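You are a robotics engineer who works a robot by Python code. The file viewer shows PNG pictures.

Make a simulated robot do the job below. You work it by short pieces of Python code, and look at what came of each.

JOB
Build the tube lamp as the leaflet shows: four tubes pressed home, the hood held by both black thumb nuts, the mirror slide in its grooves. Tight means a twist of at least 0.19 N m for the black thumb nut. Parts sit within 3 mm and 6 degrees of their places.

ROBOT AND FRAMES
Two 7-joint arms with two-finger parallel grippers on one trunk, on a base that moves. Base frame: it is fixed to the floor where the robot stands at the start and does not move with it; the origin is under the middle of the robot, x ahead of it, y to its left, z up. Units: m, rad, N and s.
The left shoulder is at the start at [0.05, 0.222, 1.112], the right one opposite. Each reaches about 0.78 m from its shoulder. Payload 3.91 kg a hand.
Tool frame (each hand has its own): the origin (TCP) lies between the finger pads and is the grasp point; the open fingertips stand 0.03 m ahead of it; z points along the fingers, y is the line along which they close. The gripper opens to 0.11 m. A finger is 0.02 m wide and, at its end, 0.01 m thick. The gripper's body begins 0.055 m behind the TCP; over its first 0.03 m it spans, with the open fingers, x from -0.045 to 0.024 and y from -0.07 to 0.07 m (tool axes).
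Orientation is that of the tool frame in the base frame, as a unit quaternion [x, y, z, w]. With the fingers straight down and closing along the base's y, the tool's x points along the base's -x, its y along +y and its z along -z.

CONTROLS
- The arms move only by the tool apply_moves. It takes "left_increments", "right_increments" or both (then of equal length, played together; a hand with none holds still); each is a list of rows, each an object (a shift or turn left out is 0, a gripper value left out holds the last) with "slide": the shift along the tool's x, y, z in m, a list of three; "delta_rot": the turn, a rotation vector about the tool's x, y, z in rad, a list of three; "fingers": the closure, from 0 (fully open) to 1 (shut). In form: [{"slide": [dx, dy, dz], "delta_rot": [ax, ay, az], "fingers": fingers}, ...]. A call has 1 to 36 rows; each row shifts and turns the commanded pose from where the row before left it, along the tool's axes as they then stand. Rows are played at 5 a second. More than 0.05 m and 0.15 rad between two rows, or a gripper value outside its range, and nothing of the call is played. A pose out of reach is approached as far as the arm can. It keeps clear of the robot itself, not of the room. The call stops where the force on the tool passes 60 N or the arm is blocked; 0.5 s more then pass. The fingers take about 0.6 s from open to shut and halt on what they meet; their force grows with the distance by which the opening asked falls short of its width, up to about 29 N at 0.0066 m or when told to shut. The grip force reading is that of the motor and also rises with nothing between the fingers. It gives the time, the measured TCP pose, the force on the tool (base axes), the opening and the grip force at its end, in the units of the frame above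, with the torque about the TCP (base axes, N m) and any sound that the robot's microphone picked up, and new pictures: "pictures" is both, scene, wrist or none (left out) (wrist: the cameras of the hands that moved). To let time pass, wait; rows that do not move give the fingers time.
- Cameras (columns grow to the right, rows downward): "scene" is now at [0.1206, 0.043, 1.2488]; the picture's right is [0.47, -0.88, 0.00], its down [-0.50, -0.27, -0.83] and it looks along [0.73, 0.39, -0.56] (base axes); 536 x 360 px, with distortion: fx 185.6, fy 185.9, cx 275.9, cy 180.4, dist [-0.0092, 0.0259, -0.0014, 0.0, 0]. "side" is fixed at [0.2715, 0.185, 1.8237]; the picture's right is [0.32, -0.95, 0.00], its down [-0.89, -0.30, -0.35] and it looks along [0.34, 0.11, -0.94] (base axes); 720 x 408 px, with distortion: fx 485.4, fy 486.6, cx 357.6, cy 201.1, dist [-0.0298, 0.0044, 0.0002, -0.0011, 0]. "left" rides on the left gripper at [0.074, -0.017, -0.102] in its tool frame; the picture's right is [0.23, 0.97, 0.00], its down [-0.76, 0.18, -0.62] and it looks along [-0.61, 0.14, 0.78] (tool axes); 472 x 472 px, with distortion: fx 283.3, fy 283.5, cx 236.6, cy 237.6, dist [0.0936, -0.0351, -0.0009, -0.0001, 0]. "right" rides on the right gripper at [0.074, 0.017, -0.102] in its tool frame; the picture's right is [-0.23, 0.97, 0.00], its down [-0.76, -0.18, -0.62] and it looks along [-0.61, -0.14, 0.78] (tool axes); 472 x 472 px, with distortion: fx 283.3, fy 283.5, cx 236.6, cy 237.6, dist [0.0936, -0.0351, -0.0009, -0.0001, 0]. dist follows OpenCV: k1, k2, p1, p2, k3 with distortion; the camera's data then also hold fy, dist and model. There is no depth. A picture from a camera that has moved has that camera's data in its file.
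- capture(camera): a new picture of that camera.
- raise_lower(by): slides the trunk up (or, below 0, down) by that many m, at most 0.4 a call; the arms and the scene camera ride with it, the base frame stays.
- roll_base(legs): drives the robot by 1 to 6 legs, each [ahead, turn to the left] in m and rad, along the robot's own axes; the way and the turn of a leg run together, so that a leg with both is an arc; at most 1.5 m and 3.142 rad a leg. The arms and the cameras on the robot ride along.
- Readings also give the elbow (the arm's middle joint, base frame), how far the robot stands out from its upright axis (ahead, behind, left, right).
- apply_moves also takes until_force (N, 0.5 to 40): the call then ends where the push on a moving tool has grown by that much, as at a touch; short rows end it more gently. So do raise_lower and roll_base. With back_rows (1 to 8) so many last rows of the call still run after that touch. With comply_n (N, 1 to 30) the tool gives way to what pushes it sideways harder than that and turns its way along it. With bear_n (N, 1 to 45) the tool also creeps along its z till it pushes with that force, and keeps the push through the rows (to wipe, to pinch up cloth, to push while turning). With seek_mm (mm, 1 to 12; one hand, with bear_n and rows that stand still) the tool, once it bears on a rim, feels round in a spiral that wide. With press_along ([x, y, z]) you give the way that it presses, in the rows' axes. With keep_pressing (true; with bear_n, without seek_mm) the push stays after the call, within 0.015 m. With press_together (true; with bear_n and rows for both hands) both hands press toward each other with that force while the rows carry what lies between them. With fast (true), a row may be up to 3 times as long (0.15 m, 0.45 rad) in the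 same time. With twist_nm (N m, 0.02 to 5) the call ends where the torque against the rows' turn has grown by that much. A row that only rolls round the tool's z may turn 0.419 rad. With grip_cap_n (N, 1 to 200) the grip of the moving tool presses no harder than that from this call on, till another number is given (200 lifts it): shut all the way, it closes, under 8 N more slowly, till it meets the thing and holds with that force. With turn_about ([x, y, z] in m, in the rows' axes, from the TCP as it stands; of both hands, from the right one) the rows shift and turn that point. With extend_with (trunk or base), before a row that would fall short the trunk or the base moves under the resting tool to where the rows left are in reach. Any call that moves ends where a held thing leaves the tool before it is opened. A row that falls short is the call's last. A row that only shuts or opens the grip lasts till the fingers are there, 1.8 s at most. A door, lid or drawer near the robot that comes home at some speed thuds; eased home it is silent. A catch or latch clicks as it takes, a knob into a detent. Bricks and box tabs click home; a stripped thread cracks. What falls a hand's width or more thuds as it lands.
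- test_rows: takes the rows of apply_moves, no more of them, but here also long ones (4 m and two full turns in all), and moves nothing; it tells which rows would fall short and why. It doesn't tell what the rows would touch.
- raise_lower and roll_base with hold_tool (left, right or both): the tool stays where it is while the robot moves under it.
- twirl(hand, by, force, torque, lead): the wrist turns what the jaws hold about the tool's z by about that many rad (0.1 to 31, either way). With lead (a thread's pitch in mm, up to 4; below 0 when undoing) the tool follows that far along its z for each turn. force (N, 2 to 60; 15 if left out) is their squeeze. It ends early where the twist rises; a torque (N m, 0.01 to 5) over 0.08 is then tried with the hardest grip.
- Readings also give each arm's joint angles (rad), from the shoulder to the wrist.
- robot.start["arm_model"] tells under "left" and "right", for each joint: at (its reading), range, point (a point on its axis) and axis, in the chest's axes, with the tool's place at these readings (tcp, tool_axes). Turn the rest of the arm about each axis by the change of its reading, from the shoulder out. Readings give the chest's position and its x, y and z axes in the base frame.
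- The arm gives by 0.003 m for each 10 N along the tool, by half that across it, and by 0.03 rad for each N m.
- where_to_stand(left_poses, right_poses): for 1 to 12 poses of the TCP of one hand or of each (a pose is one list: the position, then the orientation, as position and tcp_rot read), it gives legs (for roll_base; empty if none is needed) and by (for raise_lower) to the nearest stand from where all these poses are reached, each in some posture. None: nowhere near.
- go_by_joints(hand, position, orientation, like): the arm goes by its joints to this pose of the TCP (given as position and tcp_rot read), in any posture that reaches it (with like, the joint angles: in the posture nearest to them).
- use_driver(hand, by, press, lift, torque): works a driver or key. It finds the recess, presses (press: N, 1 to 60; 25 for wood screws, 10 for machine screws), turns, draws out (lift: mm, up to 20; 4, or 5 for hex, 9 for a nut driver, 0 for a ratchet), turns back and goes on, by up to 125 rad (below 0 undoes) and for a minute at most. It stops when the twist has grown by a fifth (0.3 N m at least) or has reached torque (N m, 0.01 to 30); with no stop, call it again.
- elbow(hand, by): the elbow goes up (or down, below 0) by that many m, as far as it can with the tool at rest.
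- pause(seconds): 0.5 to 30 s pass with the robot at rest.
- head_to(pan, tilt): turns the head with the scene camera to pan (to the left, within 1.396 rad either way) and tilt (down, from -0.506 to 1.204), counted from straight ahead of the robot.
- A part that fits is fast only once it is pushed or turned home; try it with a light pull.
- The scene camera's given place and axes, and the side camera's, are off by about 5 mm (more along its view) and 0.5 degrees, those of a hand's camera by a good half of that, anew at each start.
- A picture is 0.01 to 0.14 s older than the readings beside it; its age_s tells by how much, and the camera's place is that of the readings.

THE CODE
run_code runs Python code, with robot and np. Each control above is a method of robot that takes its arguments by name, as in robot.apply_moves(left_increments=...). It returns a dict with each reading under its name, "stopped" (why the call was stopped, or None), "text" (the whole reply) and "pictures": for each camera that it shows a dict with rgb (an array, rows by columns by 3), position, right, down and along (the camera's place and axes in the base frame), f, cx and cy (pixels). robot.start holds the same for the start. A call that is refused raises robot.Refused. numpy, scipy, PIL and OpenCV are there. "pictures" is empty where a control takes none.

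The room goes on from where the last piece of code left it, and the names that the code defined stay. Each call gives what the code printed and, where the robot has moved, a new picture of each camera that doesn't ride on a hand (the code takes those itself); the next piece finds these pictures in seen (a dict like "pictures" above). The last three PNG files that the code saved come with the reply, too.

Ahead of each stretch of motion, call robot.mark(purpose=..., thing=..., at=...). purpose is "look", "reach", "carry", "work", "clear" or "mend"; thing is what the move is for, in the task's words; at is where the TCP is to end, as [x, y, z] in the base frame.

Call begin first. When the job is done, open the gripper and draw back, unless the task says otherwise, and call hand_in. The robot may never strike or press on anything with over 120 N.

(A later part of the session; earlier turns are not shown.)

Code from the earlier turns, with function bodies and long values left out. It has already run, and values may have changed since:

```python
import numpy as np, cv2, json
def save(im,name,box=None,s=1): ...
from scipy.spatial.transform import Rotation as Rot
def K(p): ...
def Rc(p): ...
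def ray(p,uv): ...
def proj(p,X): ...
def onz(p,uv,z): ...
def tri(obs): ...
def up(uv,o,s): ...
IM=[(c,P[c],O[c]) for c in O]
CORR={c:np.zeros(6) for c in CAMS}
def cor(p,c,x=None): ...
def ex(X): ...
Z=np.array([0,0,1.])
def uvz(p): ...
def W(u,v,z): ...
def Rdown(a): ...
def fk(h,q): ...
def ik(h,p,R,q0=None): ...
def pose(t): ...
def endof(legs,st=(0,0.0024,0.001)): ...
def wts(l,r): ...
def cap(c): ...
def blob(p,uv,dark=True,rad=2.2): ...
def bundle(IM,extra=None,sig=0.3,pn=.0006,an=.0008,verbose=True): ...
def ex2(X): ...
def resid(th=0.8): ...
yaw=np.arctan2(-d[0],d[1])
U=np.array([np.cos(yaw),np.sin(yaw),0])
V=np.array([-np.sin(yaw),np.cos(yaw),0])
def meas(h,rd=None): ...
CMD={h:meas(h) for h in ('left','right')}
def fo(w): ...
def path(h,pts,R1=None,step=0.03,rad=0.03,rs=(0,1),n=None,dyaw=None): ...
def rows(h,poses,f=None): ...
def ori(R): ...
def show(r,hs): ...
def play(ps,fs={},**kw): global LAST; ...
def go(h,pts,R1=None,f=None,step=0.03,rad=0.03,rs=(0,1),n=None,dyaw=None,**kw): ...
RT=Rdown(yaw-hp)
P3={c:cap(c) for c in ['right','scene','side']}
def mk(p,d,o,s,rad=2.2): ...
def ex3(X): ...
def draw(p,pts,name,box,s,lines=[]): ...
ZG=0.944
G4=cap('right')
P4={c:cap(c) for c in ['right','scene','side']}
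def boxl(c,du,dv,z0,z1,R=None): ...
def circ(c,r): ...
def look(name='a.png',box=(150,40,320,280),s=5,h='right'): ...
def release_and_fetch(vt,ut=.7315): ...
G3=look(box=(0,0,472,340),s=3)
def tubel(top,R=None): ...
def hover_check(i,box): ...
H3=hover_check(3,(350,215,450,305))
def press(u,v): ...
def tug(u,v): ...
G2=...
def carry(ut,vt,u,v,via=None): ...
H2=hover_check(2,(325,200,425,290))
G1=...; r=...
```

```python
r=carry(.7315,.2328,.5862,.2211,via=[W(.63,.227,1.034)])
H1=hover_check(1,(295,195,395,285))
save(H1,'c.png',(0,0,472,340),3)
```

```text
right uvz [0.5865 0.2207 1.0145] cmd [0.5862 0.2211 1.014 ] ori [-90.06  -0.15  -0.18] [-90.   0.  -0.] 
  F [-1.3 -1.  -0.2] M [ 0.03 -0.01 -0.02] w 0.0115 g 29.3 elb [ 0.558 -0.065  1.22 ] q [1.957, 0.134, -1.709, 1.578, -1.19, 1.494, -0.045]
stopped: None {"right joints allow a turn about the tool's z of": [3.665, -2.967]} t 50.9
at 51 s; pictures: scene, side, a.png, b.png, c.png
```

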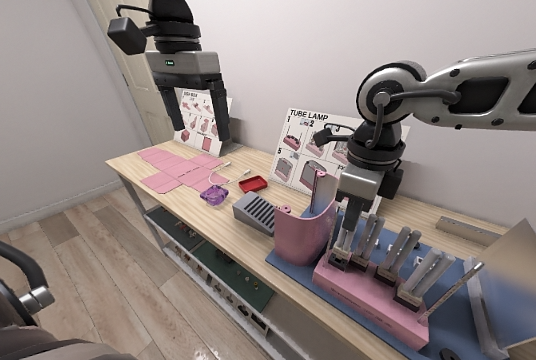

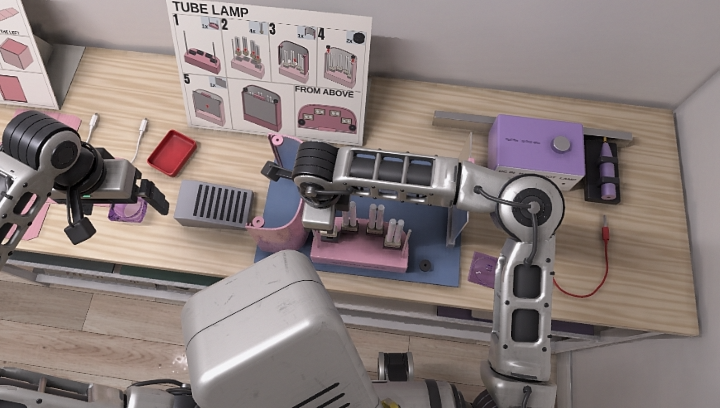

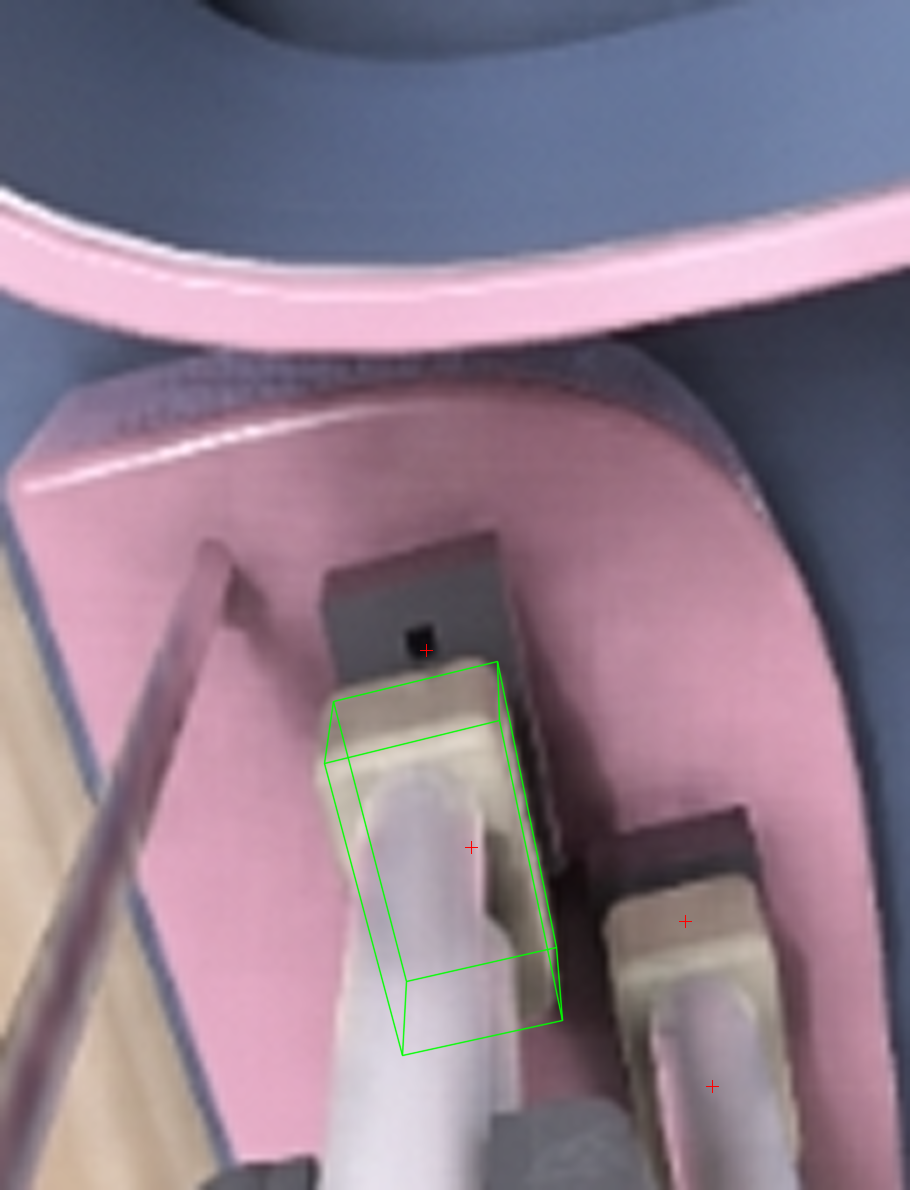

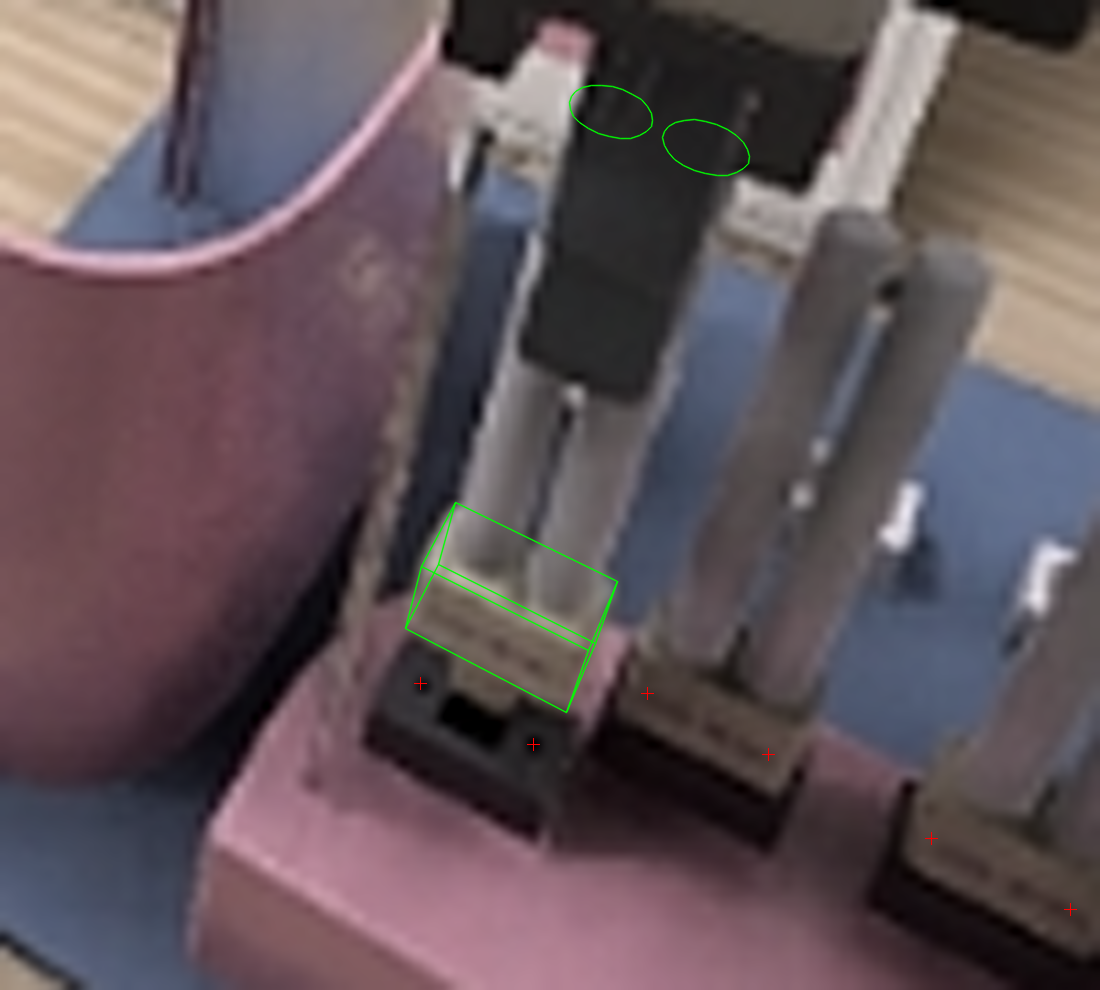

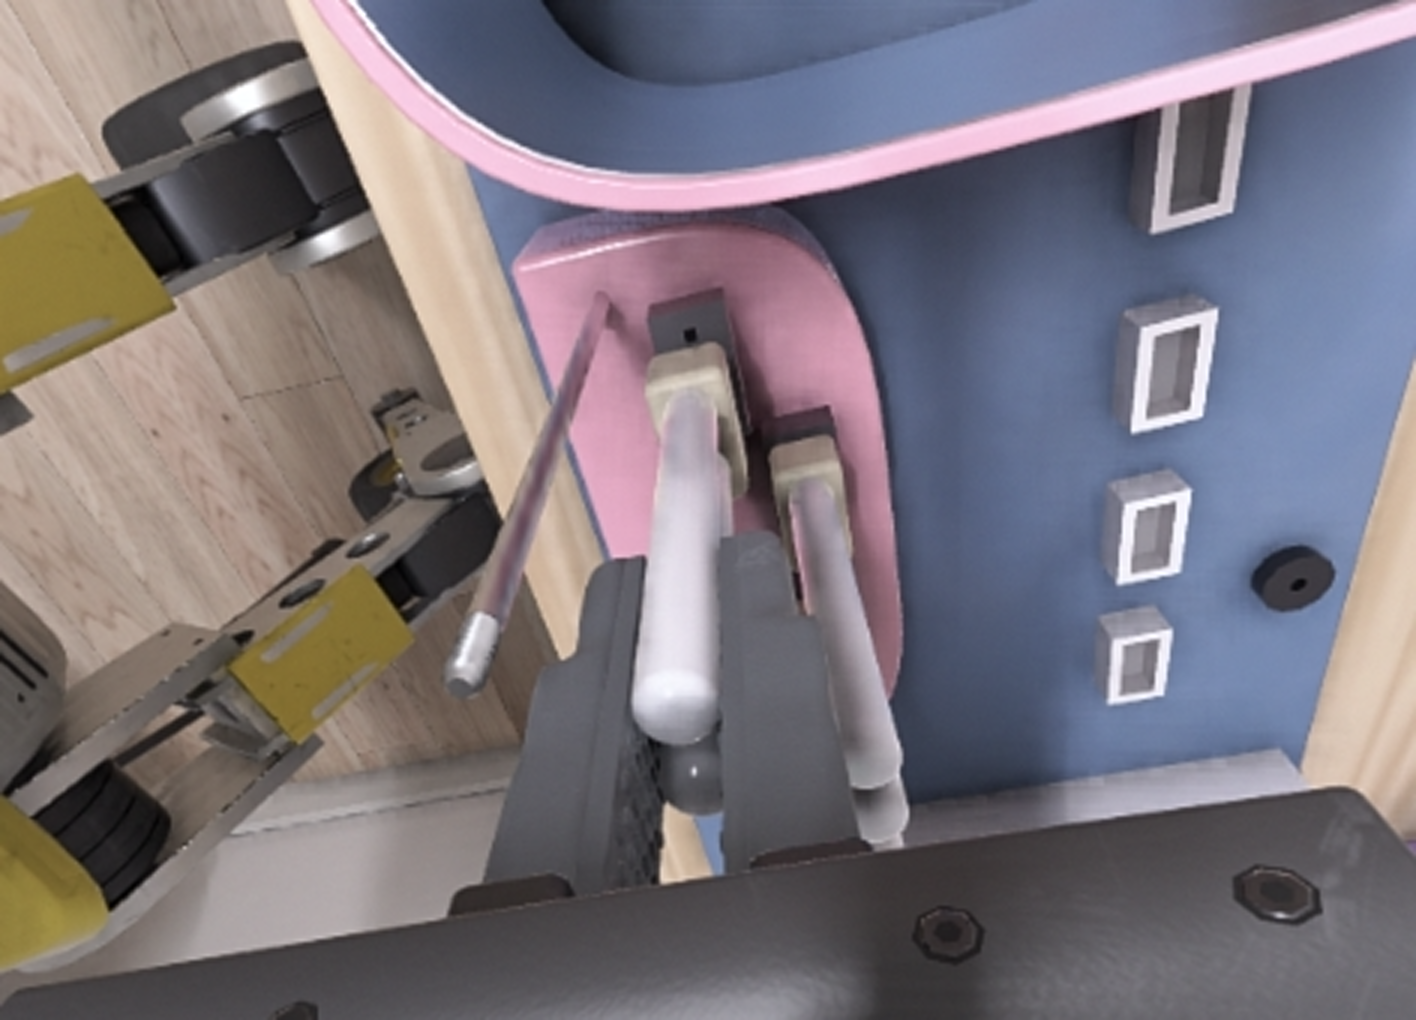

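```python
r=press(.5864,.2213)
H1b=look('b.png')
if r.get('heard')=='snap' and meas('right')[0][2]<.992:
    r=tug(.5864,.2213)
H1c=look(box=(0,0,472,340),s=3)
S5=cap('scene'); save(S5,'c.png',(260,40,536,340),4)
```

```text
right uvz [0.5856 0.221  0.9903] cmd [0.5856 0.221  0.9903] ori [-90.06  -0.15  -0.18] [-90.06  -0.15  -0.18] 
  F [ 0.2 -0.7  0.6] M [-0.03 -0.03 -0.02] w 0.0115 g 29.4 elb [ 0.556 -0.064  1.21 ] q [1.932, 0.131, -1.754, 1.597, -1.215, 1.442, -0.038]
stopped: stopped in row 11 (right hand): the force on the tool changed by as much as was asked; the commanded pose now lies on the row's line, as far along as the tool got {"right joints allow a turn about the tool's z of": [3.665, -2.967], 'heard': 'snap', 'stopped in row 11 (right hand)': "the force on the tool changed by as much as was asked; the commanded pose now lies on the row's line, as far along as the tool got"} t 53.6
right uvz [0.5856 0.221  0.9903] cmd [0.5856 0.221  0.9903] ori [-90.06   0.02  -0.16] [-90.06   0.02  -0.16] 
  F [ 0.2  0.3 -1.3] M [-0.01 -0.02 -0.01] w 0.0115 g 29.4 elb [ 0.556 -0.064  1.21 ] q [1.932, 0.131, -1.752, 1.597, -1.215, 1.442, -0.038]
stopped: stopped in row 4 (right hand): the force on the tool changed by as much as was asked; the commanded pose now lies on the row's line, as far along as the tool got {"right joints allow a turn about the tool's z of": [3.665, -2.967], 'stopped in row 4 (right hand)': "the force on the tool changed by as much as was asked; the commanded pose now lies on the row's line, as far along as the tool got"} t 55.0
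at 55 s; pictures: scene, side, b.png, a.png, c.png
```

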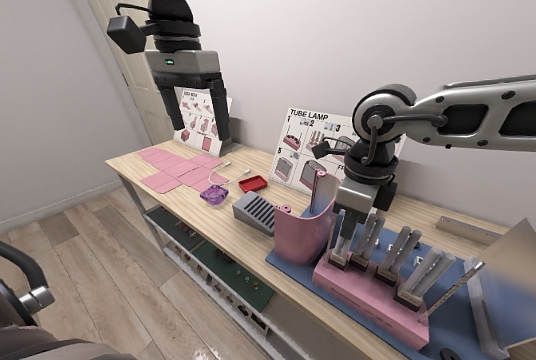

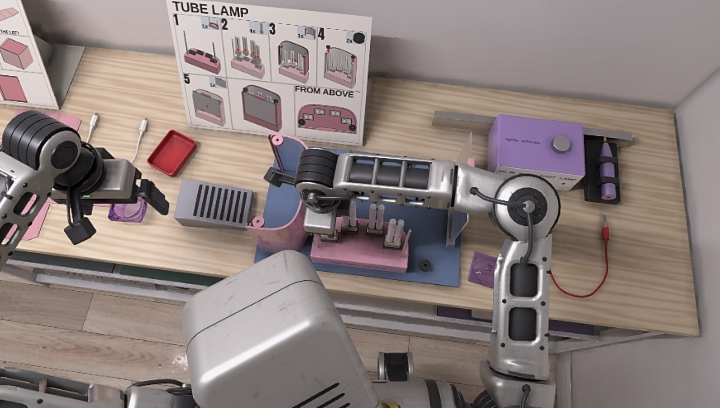

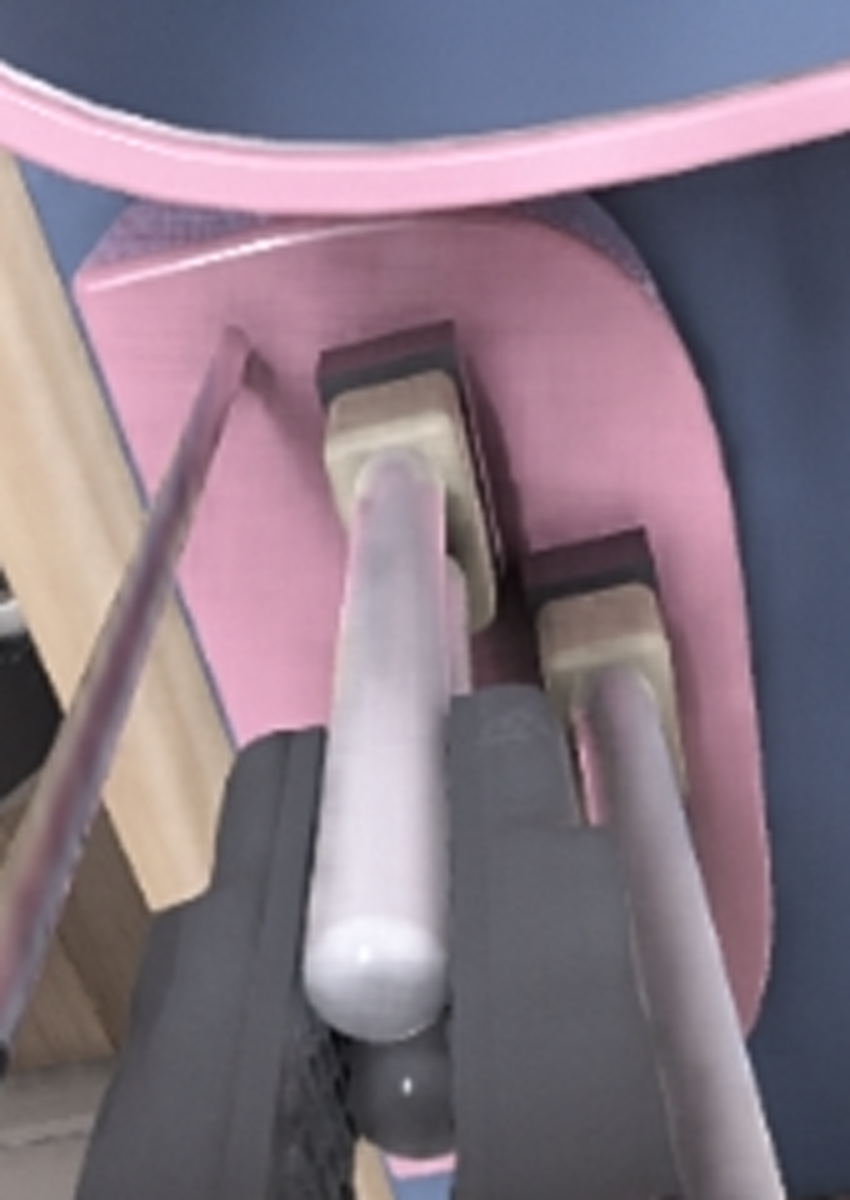

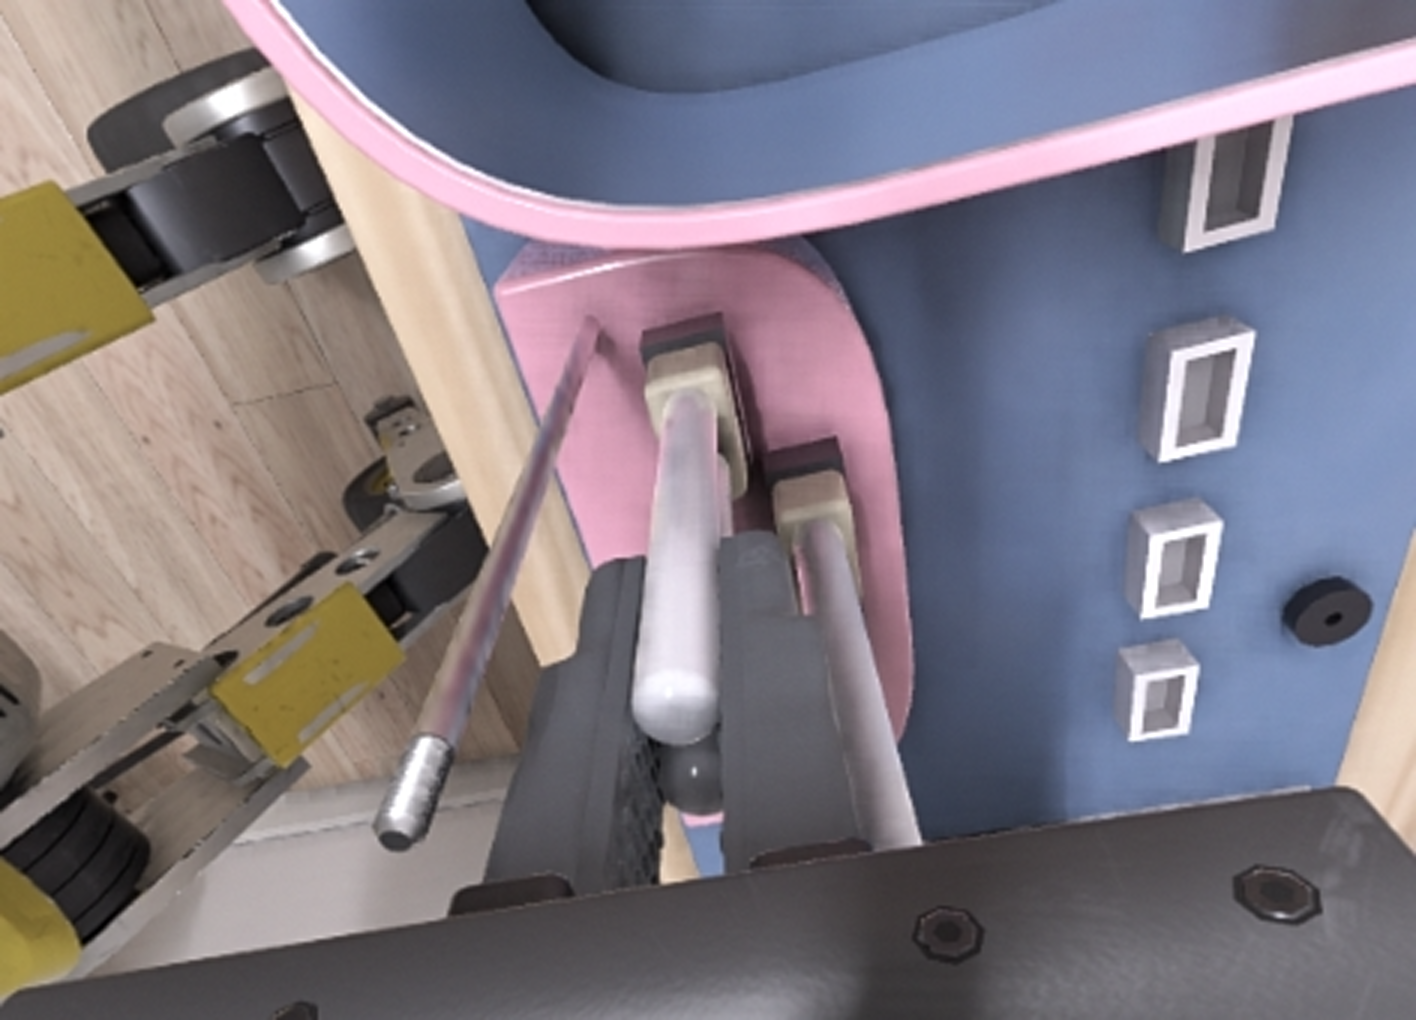

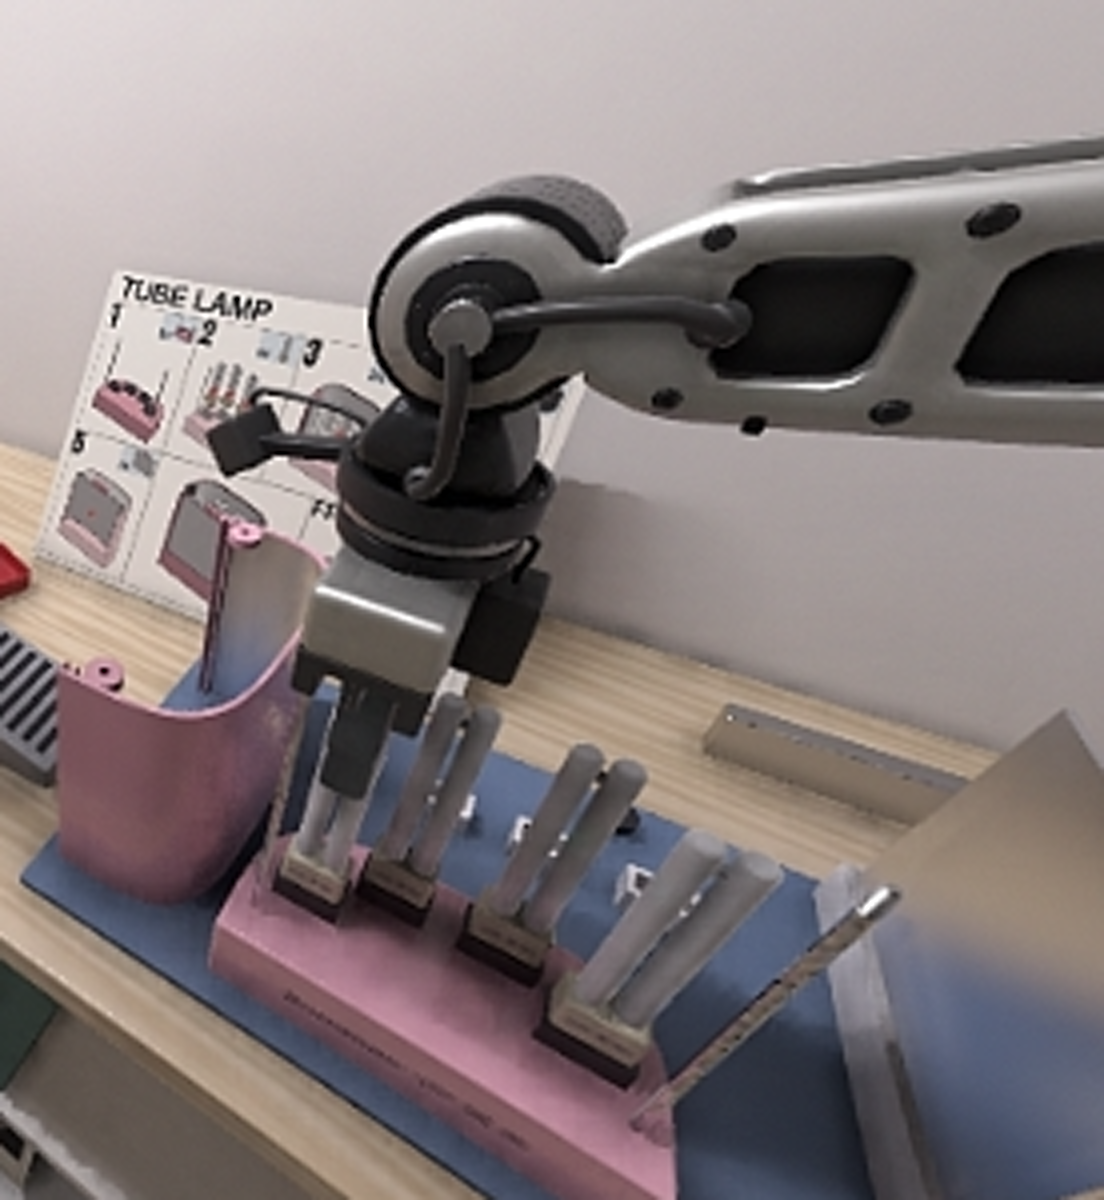

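```python
RCT={'right':np.array([[-0.2272,0.9738,0],[-0.7616,-0.1779,-0.6231],[-0.6066,-0.1418,0.7823]]).T,'left':np.array([[0.2274,0.9738,0],[-0.7616,0.1779,-0.6231],[-0.6066,0.1418,0.7823]]).T}
for h in RCT:
    u_,s_,vt_=np.linalg.svd(RCT[h]); RCT[h]=u_@vt_
lst=[(P3['right'],W(.7337,.0517,1.0007)),(G4,W(.7315,.0526,.944)),(P4['right'],W(.5868,.0931,1.024)),(G3,W(.7315,.1129,.944)),(H3,W(.6108,.1315,1.012)),(G2,W(.7315,.1729,.944)),(H2,W(.6105,.1835,1.014)),(G1,W(.7315,.2328,.944)),(H1,W(.5862,.2211,1.014)),(H1c,W(.5864,.2213,.9897))]
offs=[]
for p,c in lst:
    Rt=Rc(p)@RCT['right'].T; offs.append(Rt.T@(p['position']-c)); print(offs[-1],ori(Rot.from_matrix(Rt)).round(2))
print(np.mean(offs,0),np.std(offs,0))
IM.append(('right',G3,mk(G3,dict(nA=(930,488),nB=(292,775),p3a=(90,467),p3b=(164,566),t2a=(508,177),t2b=(564,349),mR=(324,892)),(0,0),3,4)))
IM.append(('right',G2,mk(G2,dict(nA=(942,660),p2a=(117,505),p2b=(185,597),t1a=(508,178),t1b=(565,351)),(0,0),3,4)))
IM.append(('right',G1,mk(G1,dict(nA=(951,791),p1b=(151,690)),(0,0),3,3)))
IM.append(('right',H3,mk(H3,dict(p2a=(284,70),p2b=(349,351),p3a=(415,648)),(170,20),7,4)))
IM.append(('right',H2,mk(H2,dict(p1a=(99,314),p1b=(172,557),p2a=(414,648)),(170,20),7,4)))
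IM.append(('right',H1,mk(H1,dict(p1a=(690,335),nA=(1298,584),rLt=(460,686)),(0,0),3,3)))
IM.append(('right',H1c,mk(H1c,dict(nA=(1333,618),rLt=(396,841)),(0,0),3,3)))
X,E=bundle(IM,ex3); resid()
for k in ['s1','s2','s3','s4','rRt','rLt','rRb','rLb','mR','nA','nB','eN','eF','slN','slF','bL','bR']: print(k,uvz(X[k]))
c=W(.5864,.2213,.9897)
ls=[circ(c+Z*z,.036) for z in (.105,.13)]+boxl(c,.116,.048,.055,.10)+boxl(c-V*.036,.05,.024,.065,.10)+boxl(c+V*.083+U*.019,.034,.036,.092,.128)+[[c+Z*.19-U*.03+.035*(np.cos(t)*V+np.sin(t)*Z) for t in np.linspace(0,6.29,30)]]
draw(cor(S5,'scene'),[],'a.png',(290,70,440,260),6,ls)
```

```text
[ 0.0727  0.0178 -0.1036] [-89.98   0.14  -0.07]
[ 0.0729  0.0178 -0.1026] [-90.07   0.12  -0.1 ]
[ 0.0741  0.0177 -0.1028] [-90.02   0.26  -0.03]
[ 0.0732  0.0175 -0.1018] [-89.87  -0.14  -0.26]
[ 0.0738  0.0166 -0.1012] [-89.88  -0.13  -0.29]
[ 0.0722  0.0175 -0.1025] [-89.89  -0.14  -0.3 ]
[ 0.0745  0.0181 -0.1021] [-89.95  -0.06  -0.38]
[ 0.0728  0.0172 -0.1036] [-89.9   -0.12  -0.28]
[ 0.074   0.0173 -0.1023] [-89.97  -0.02  -0.26]
[ 0.0731  0.017  -0.102 ] [-89.9   -0.05  -0.23]
[ 0.0733  0.0174 -0.1025] [0.0007 0.0004 0.0007]
rms 0.6366795466690978
side [ 0.0006 -0.0031  0.0015  0.0034  0.0018  0.0058] [0.0018 0.0019 0.002  0.002  0.0019 0.0016]
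scene [ 0.0007  0.0016  0.0044 -0.0005 -0.0032  0.0068] [0.0009 0.0015 0.0011 0.0015 0.0016 0.0014]
left [ 0.0028  0.0011 -0.0052  0.001   0.0037  0.0036] [0.001  0.0012 0.0015 0.002  0.0022 0.0017]
right [ 0.0027 -0.0028 -0.0003 -0.001   0.0019 -0.0007] [0.0004 0.0011 0.0013 0.0009 0.0009 0.001 ]
[[ 0.     -0.0001  0.      0.0001  0.      0.0001]
 [ 0.0001  0.0003 -0.0001 -0.0004  0.0001  0.0003]
 [ 0.0009  0.0008  0.     -0.0002  0.0008  0.0004]
 [-0.0003 -0.0001 -0.      0.     -0.0001 -0.0004]
 [ 0.0004  0.0003 -0.0003 -0.0004  0.0002  0.0001]
 [-0.0002 -0.0002 -0.0002  0.     -0.0003 -0.0002]
 [-0.0001  0.      0.0002  0.      0.0001 -0.0002]
 [-0.0005 -0.0006 -0.0002  0.0003 -0.0005 -0.0001]
 [ 0.     -0.0003  0.      0.0003 -0.0002  0.0001]
 [-0.     -0.0009 -0.0005  0.0004 -0.0008  0.0005]
 [-0.0007 -0.0003  0.0001  0.0003  0.0005 -0.0002]
 [ 0.0005  0.0003  0.0003 -0.0002  0.0002  0.0001]
 [-0.0003  0.0007 -0.0001  0.0002 -0.0003 -0.0004]
 [-0.0006 -0.0006 -0.0001  0.0004 -0.0002 -0.0003]
 [-0.     -0.0007  0.0006  0.0004 -0.0001 -0.0002]
 [ 0.0007  0.0008  0.0002 -0.0003  0.0003  0.0001]
 [ 0.0001  0.0005  0.0003 -0.0002  0.      0.    ]
 [ 0.0002  0.0002 -0.0001 -0.0002  0.0001  0.0002]
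 [ 0.0005 -0.0004 -0.0001 -0.0006  0.0005  0.0008]]
sd pt [0.0005 0.0004 0.0018]
0 side bL [-0.9 -0.2]
2 left rLt [-0.3  1. ]
4 right t2b [0.5 0.7]
5 right mR [-0.9  0.1]
5 right bL [-0.2 -1. ]
6 scene rRb [-1.2  0.2]
6 scene rLb [-0.5  0.6]
8 scene rLb [-0.3  0.9]
s1 [0.5871 0.2219 0.8708]
s2 [0.6112 0.1838 0.8708]
s3 [0.6111 0.1317 0.8708]
s4 [0.5871 0.0939 0.8709]
rRt [0.5639 0.0718 1.0323]
rLt [0.5639 0.2437 1.0328]
rRb [0.5647 0.0718 0.856 ]
rLb [0.5641 0.2432 0.8571]
mR [ 0.5279 -0.0566  0.8047]
nA [0.7889 0.0761 0.8198]
nB [0.562  0.0178 0.8198]
eN [0.5669 0.3469 0.9731]
eF [0.7383 0.3429 0.9731]
slN [ 0.6148 -0.0375  0.9742]
slF [ 0.8021 -0.0364  0.9738]
bL [0.5432 0.2577 0.8551]
bR [0.5427 0.0593 0.8559]
at 55 s; pictures: a.png
```

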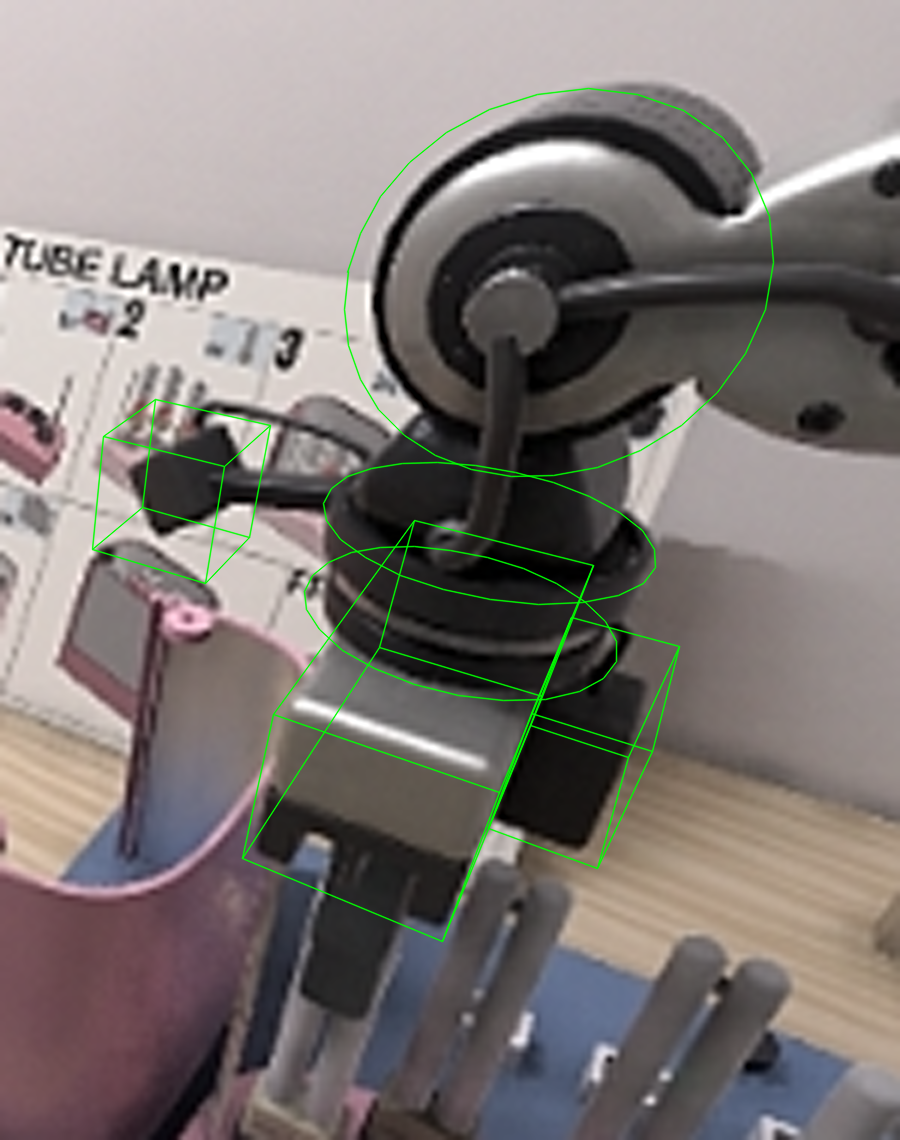

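```python
CMD['right']=(W(.5864,.2213,.9903),RT)
robot.mark(purpose='clear',thing='tube',at=list(W(.5864,.2213,1.07)))
play({'right':[CMD['right']]},{'right':[fo(.032)]})
RN=Rdown(yaw-np.radians(135))
robot.mark(purpose='reach',thing='black thumb nut',at=list(W(.5617,.0174,.839)))
ps=path('right',[W(.5864,.2213,1.09),W(.5617,.0174,1.09),W(.5617,.0174,.915)],RN,step=.032,rad=.03,rs=(.2,.65))
print(robot.test_rows(right_increments=rows('right',ps))['text'])
r=play({'right':ps},{'right':fo(.036)})
N1=look(box=(0,0,472,340),s=3); S6=cap('scene'); D6=cap('side')
save(S6,'b.png',(340,180,536,360),5); save(D6,'c.png',(340,170,520,320),6)
```

```text
right uvz [0.5857 0.2211 0.9903] cmd [0.5864 0.2213 0.9903] ori [-90.06  -0.15  -0.18] [-90.   0.  -0.] 
  F [-0.4  0.2  0.2] M [0.   0.02 0.  ] w 0.0324 g 0.1 elb [ 0.556 -0.064  1.21 ] q [1.932, 0.131, -1.752, 1.597, -1.215, 1.442, -0.038]
stopped: None {'left_mean force': [0.15, -0.13, -0.18], 'right_mean force': [-0.06, -0.18, -0.06], "right joints allow a turn about the tool's z of": [3.665, -2.967]} t 55.5
every row is in reach
right uvz [0.5616 0.0168 0.9135] cmd [0.5617 0.0174 0.915 ] ori [-134.89   -0.03   -0.11] [-135.    0.   -0.] 
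  F [ 0.5  0.1 -0.4] M [-0.01  0.    0.01] w 0.0355 g 0.1 elb [ 0.505 -0.255  1.181] q [1.932, 0.819, -1.997, 2.203, -1.461, 1.306, 0.656]
stopped: None {"right joints allow a turn about the tool's z of": [2.443, -3.665]} t 59.4
at 59 s; pictures: scene, side, a.png, b.png, c.png
```

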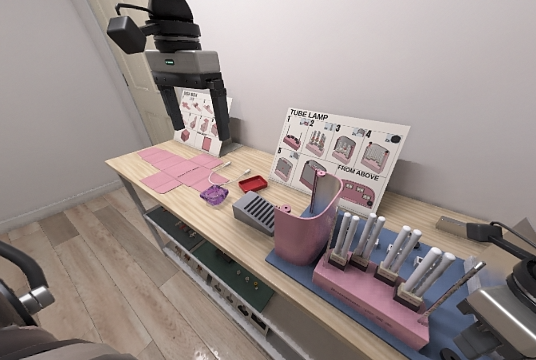

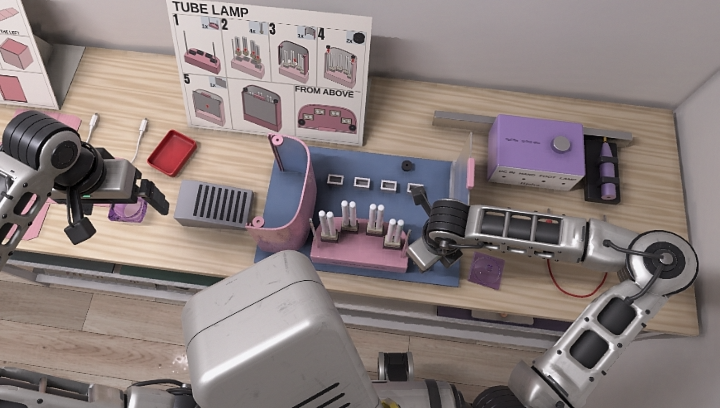

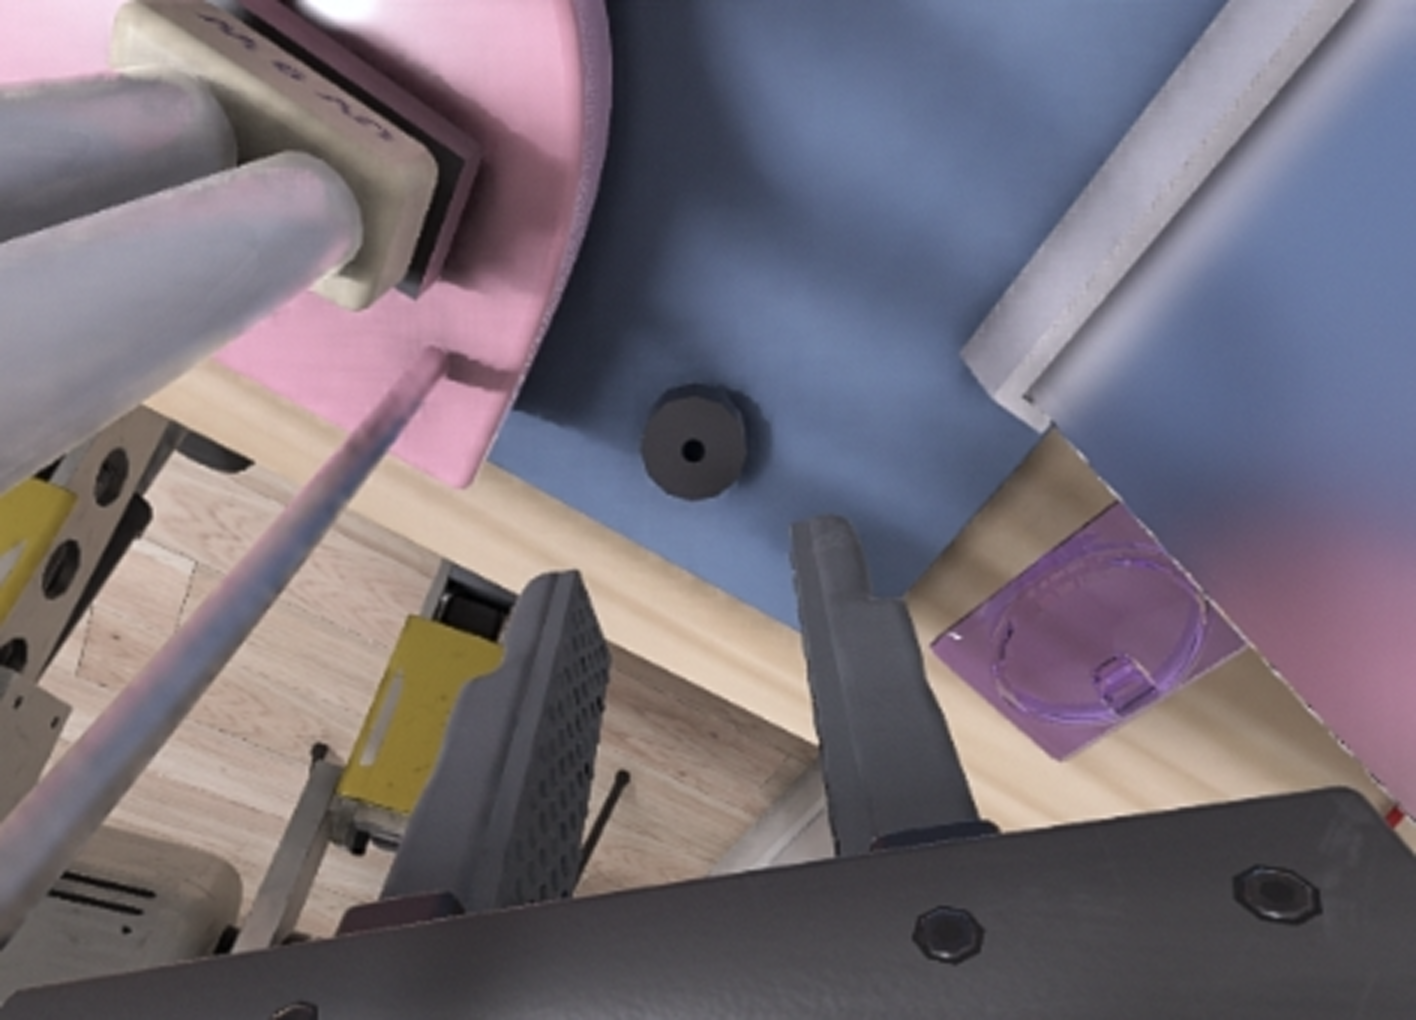

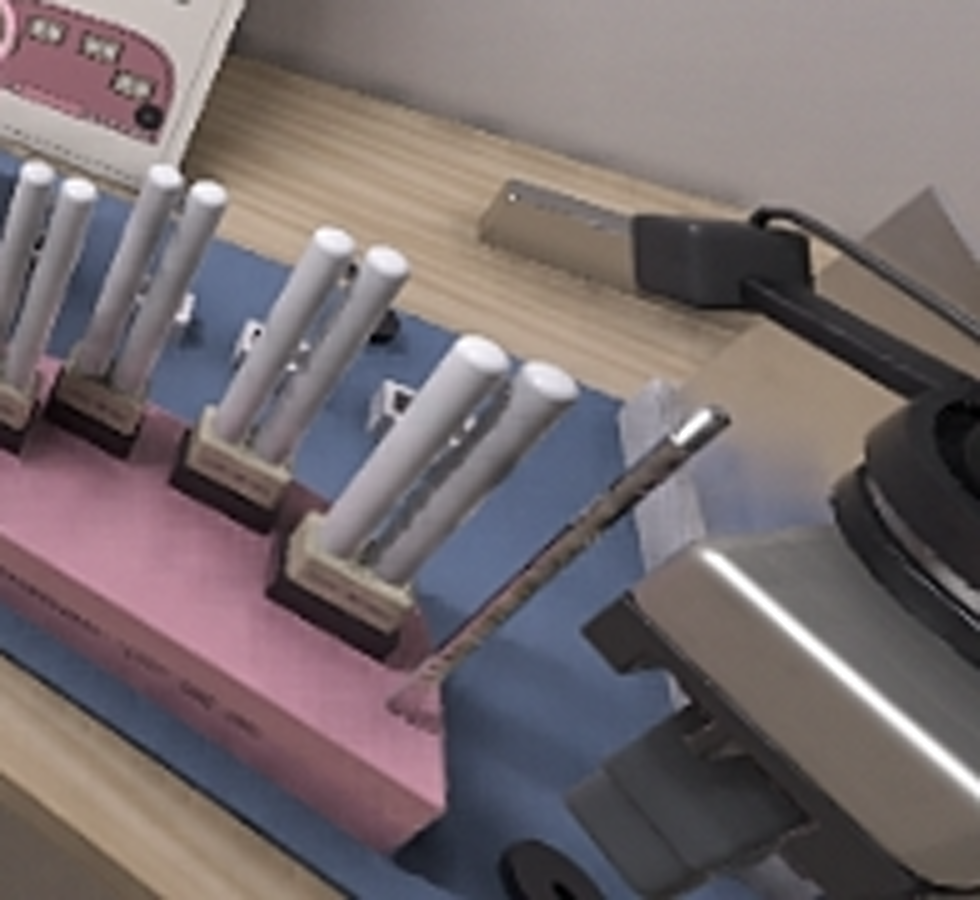

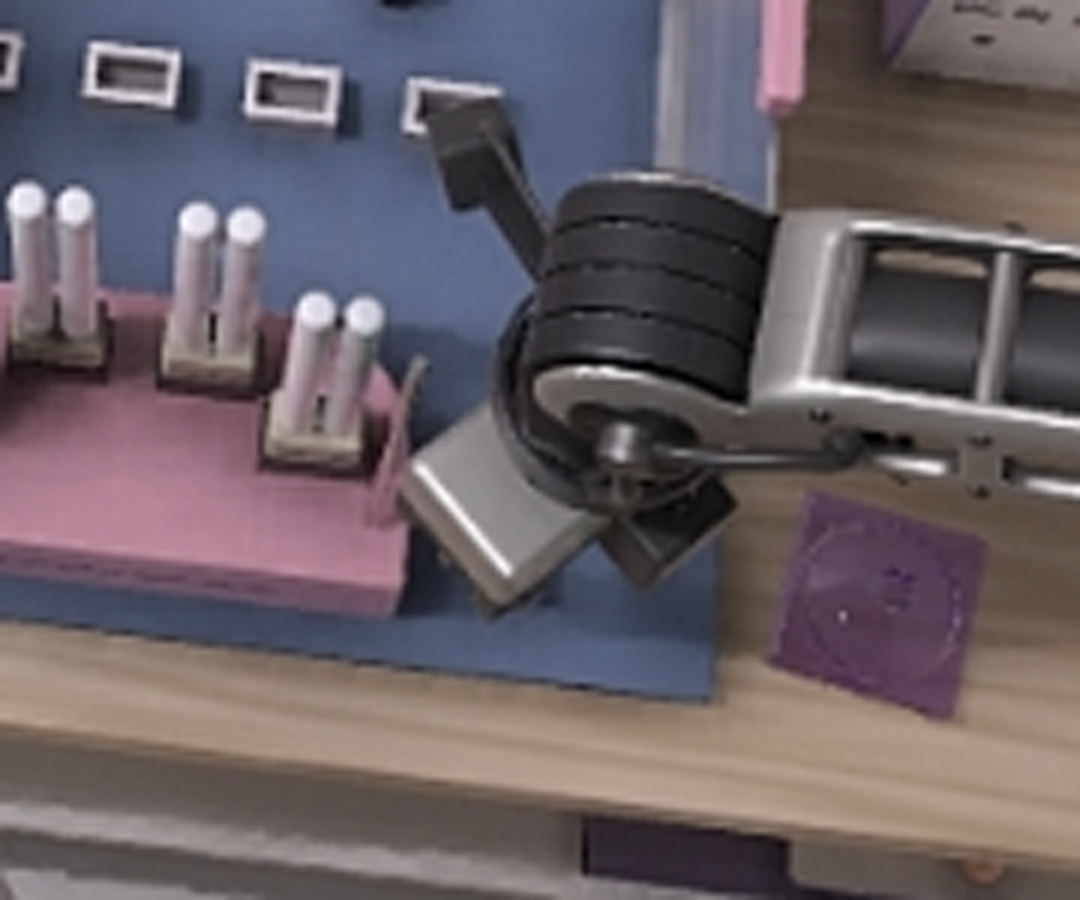

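```python
IM.append(('right',N1,mk(N1,dict(nB=(693,450)),(0,0),3,5)))
def fixpic(p,h,c=None):
    c=CMD[h][0] if c is None else c
    Rt=Rc(p)@RCT[h].T; q=dict(p); q['position']=c+Rt@TOFF[h]; return q
TOFF={'right':np.array([.0733,.0174,-.1025]),'left':np.array([.0737,-.017,-.102])}
q=cor(fixpic(N1,'right'),'right')
for z in (.817,.82): print(uvz(onz(q,IM[-1][2]['nB'],z)))
c=onz(q,IM[-1][2]['nB'],.8198)
draw(q,[],'a.png',(200,115,265,180),14,[circ(c,.0125),circ(c-Z*.014,.0125),circ(c,.0025)])
q=cor(H1c,'right',CORR['right']+E[-1])
draw(q,[],'b.png',(415,180,472,225),16,[circ(X['nA'],.0125),circ(X['nA']-Z*.014,.0125)])
draw(q,[],'c.png',(110,230,170,290),14,[circ(X['rLt']-Z*z,.0025) for z in (0.001,.013)])
```

```text
[0.5606 0.0175 0.817 ]
[0.5616 0.0181 0.82  ]
at 59 s; pictures: a.png, b.png, c.png
```

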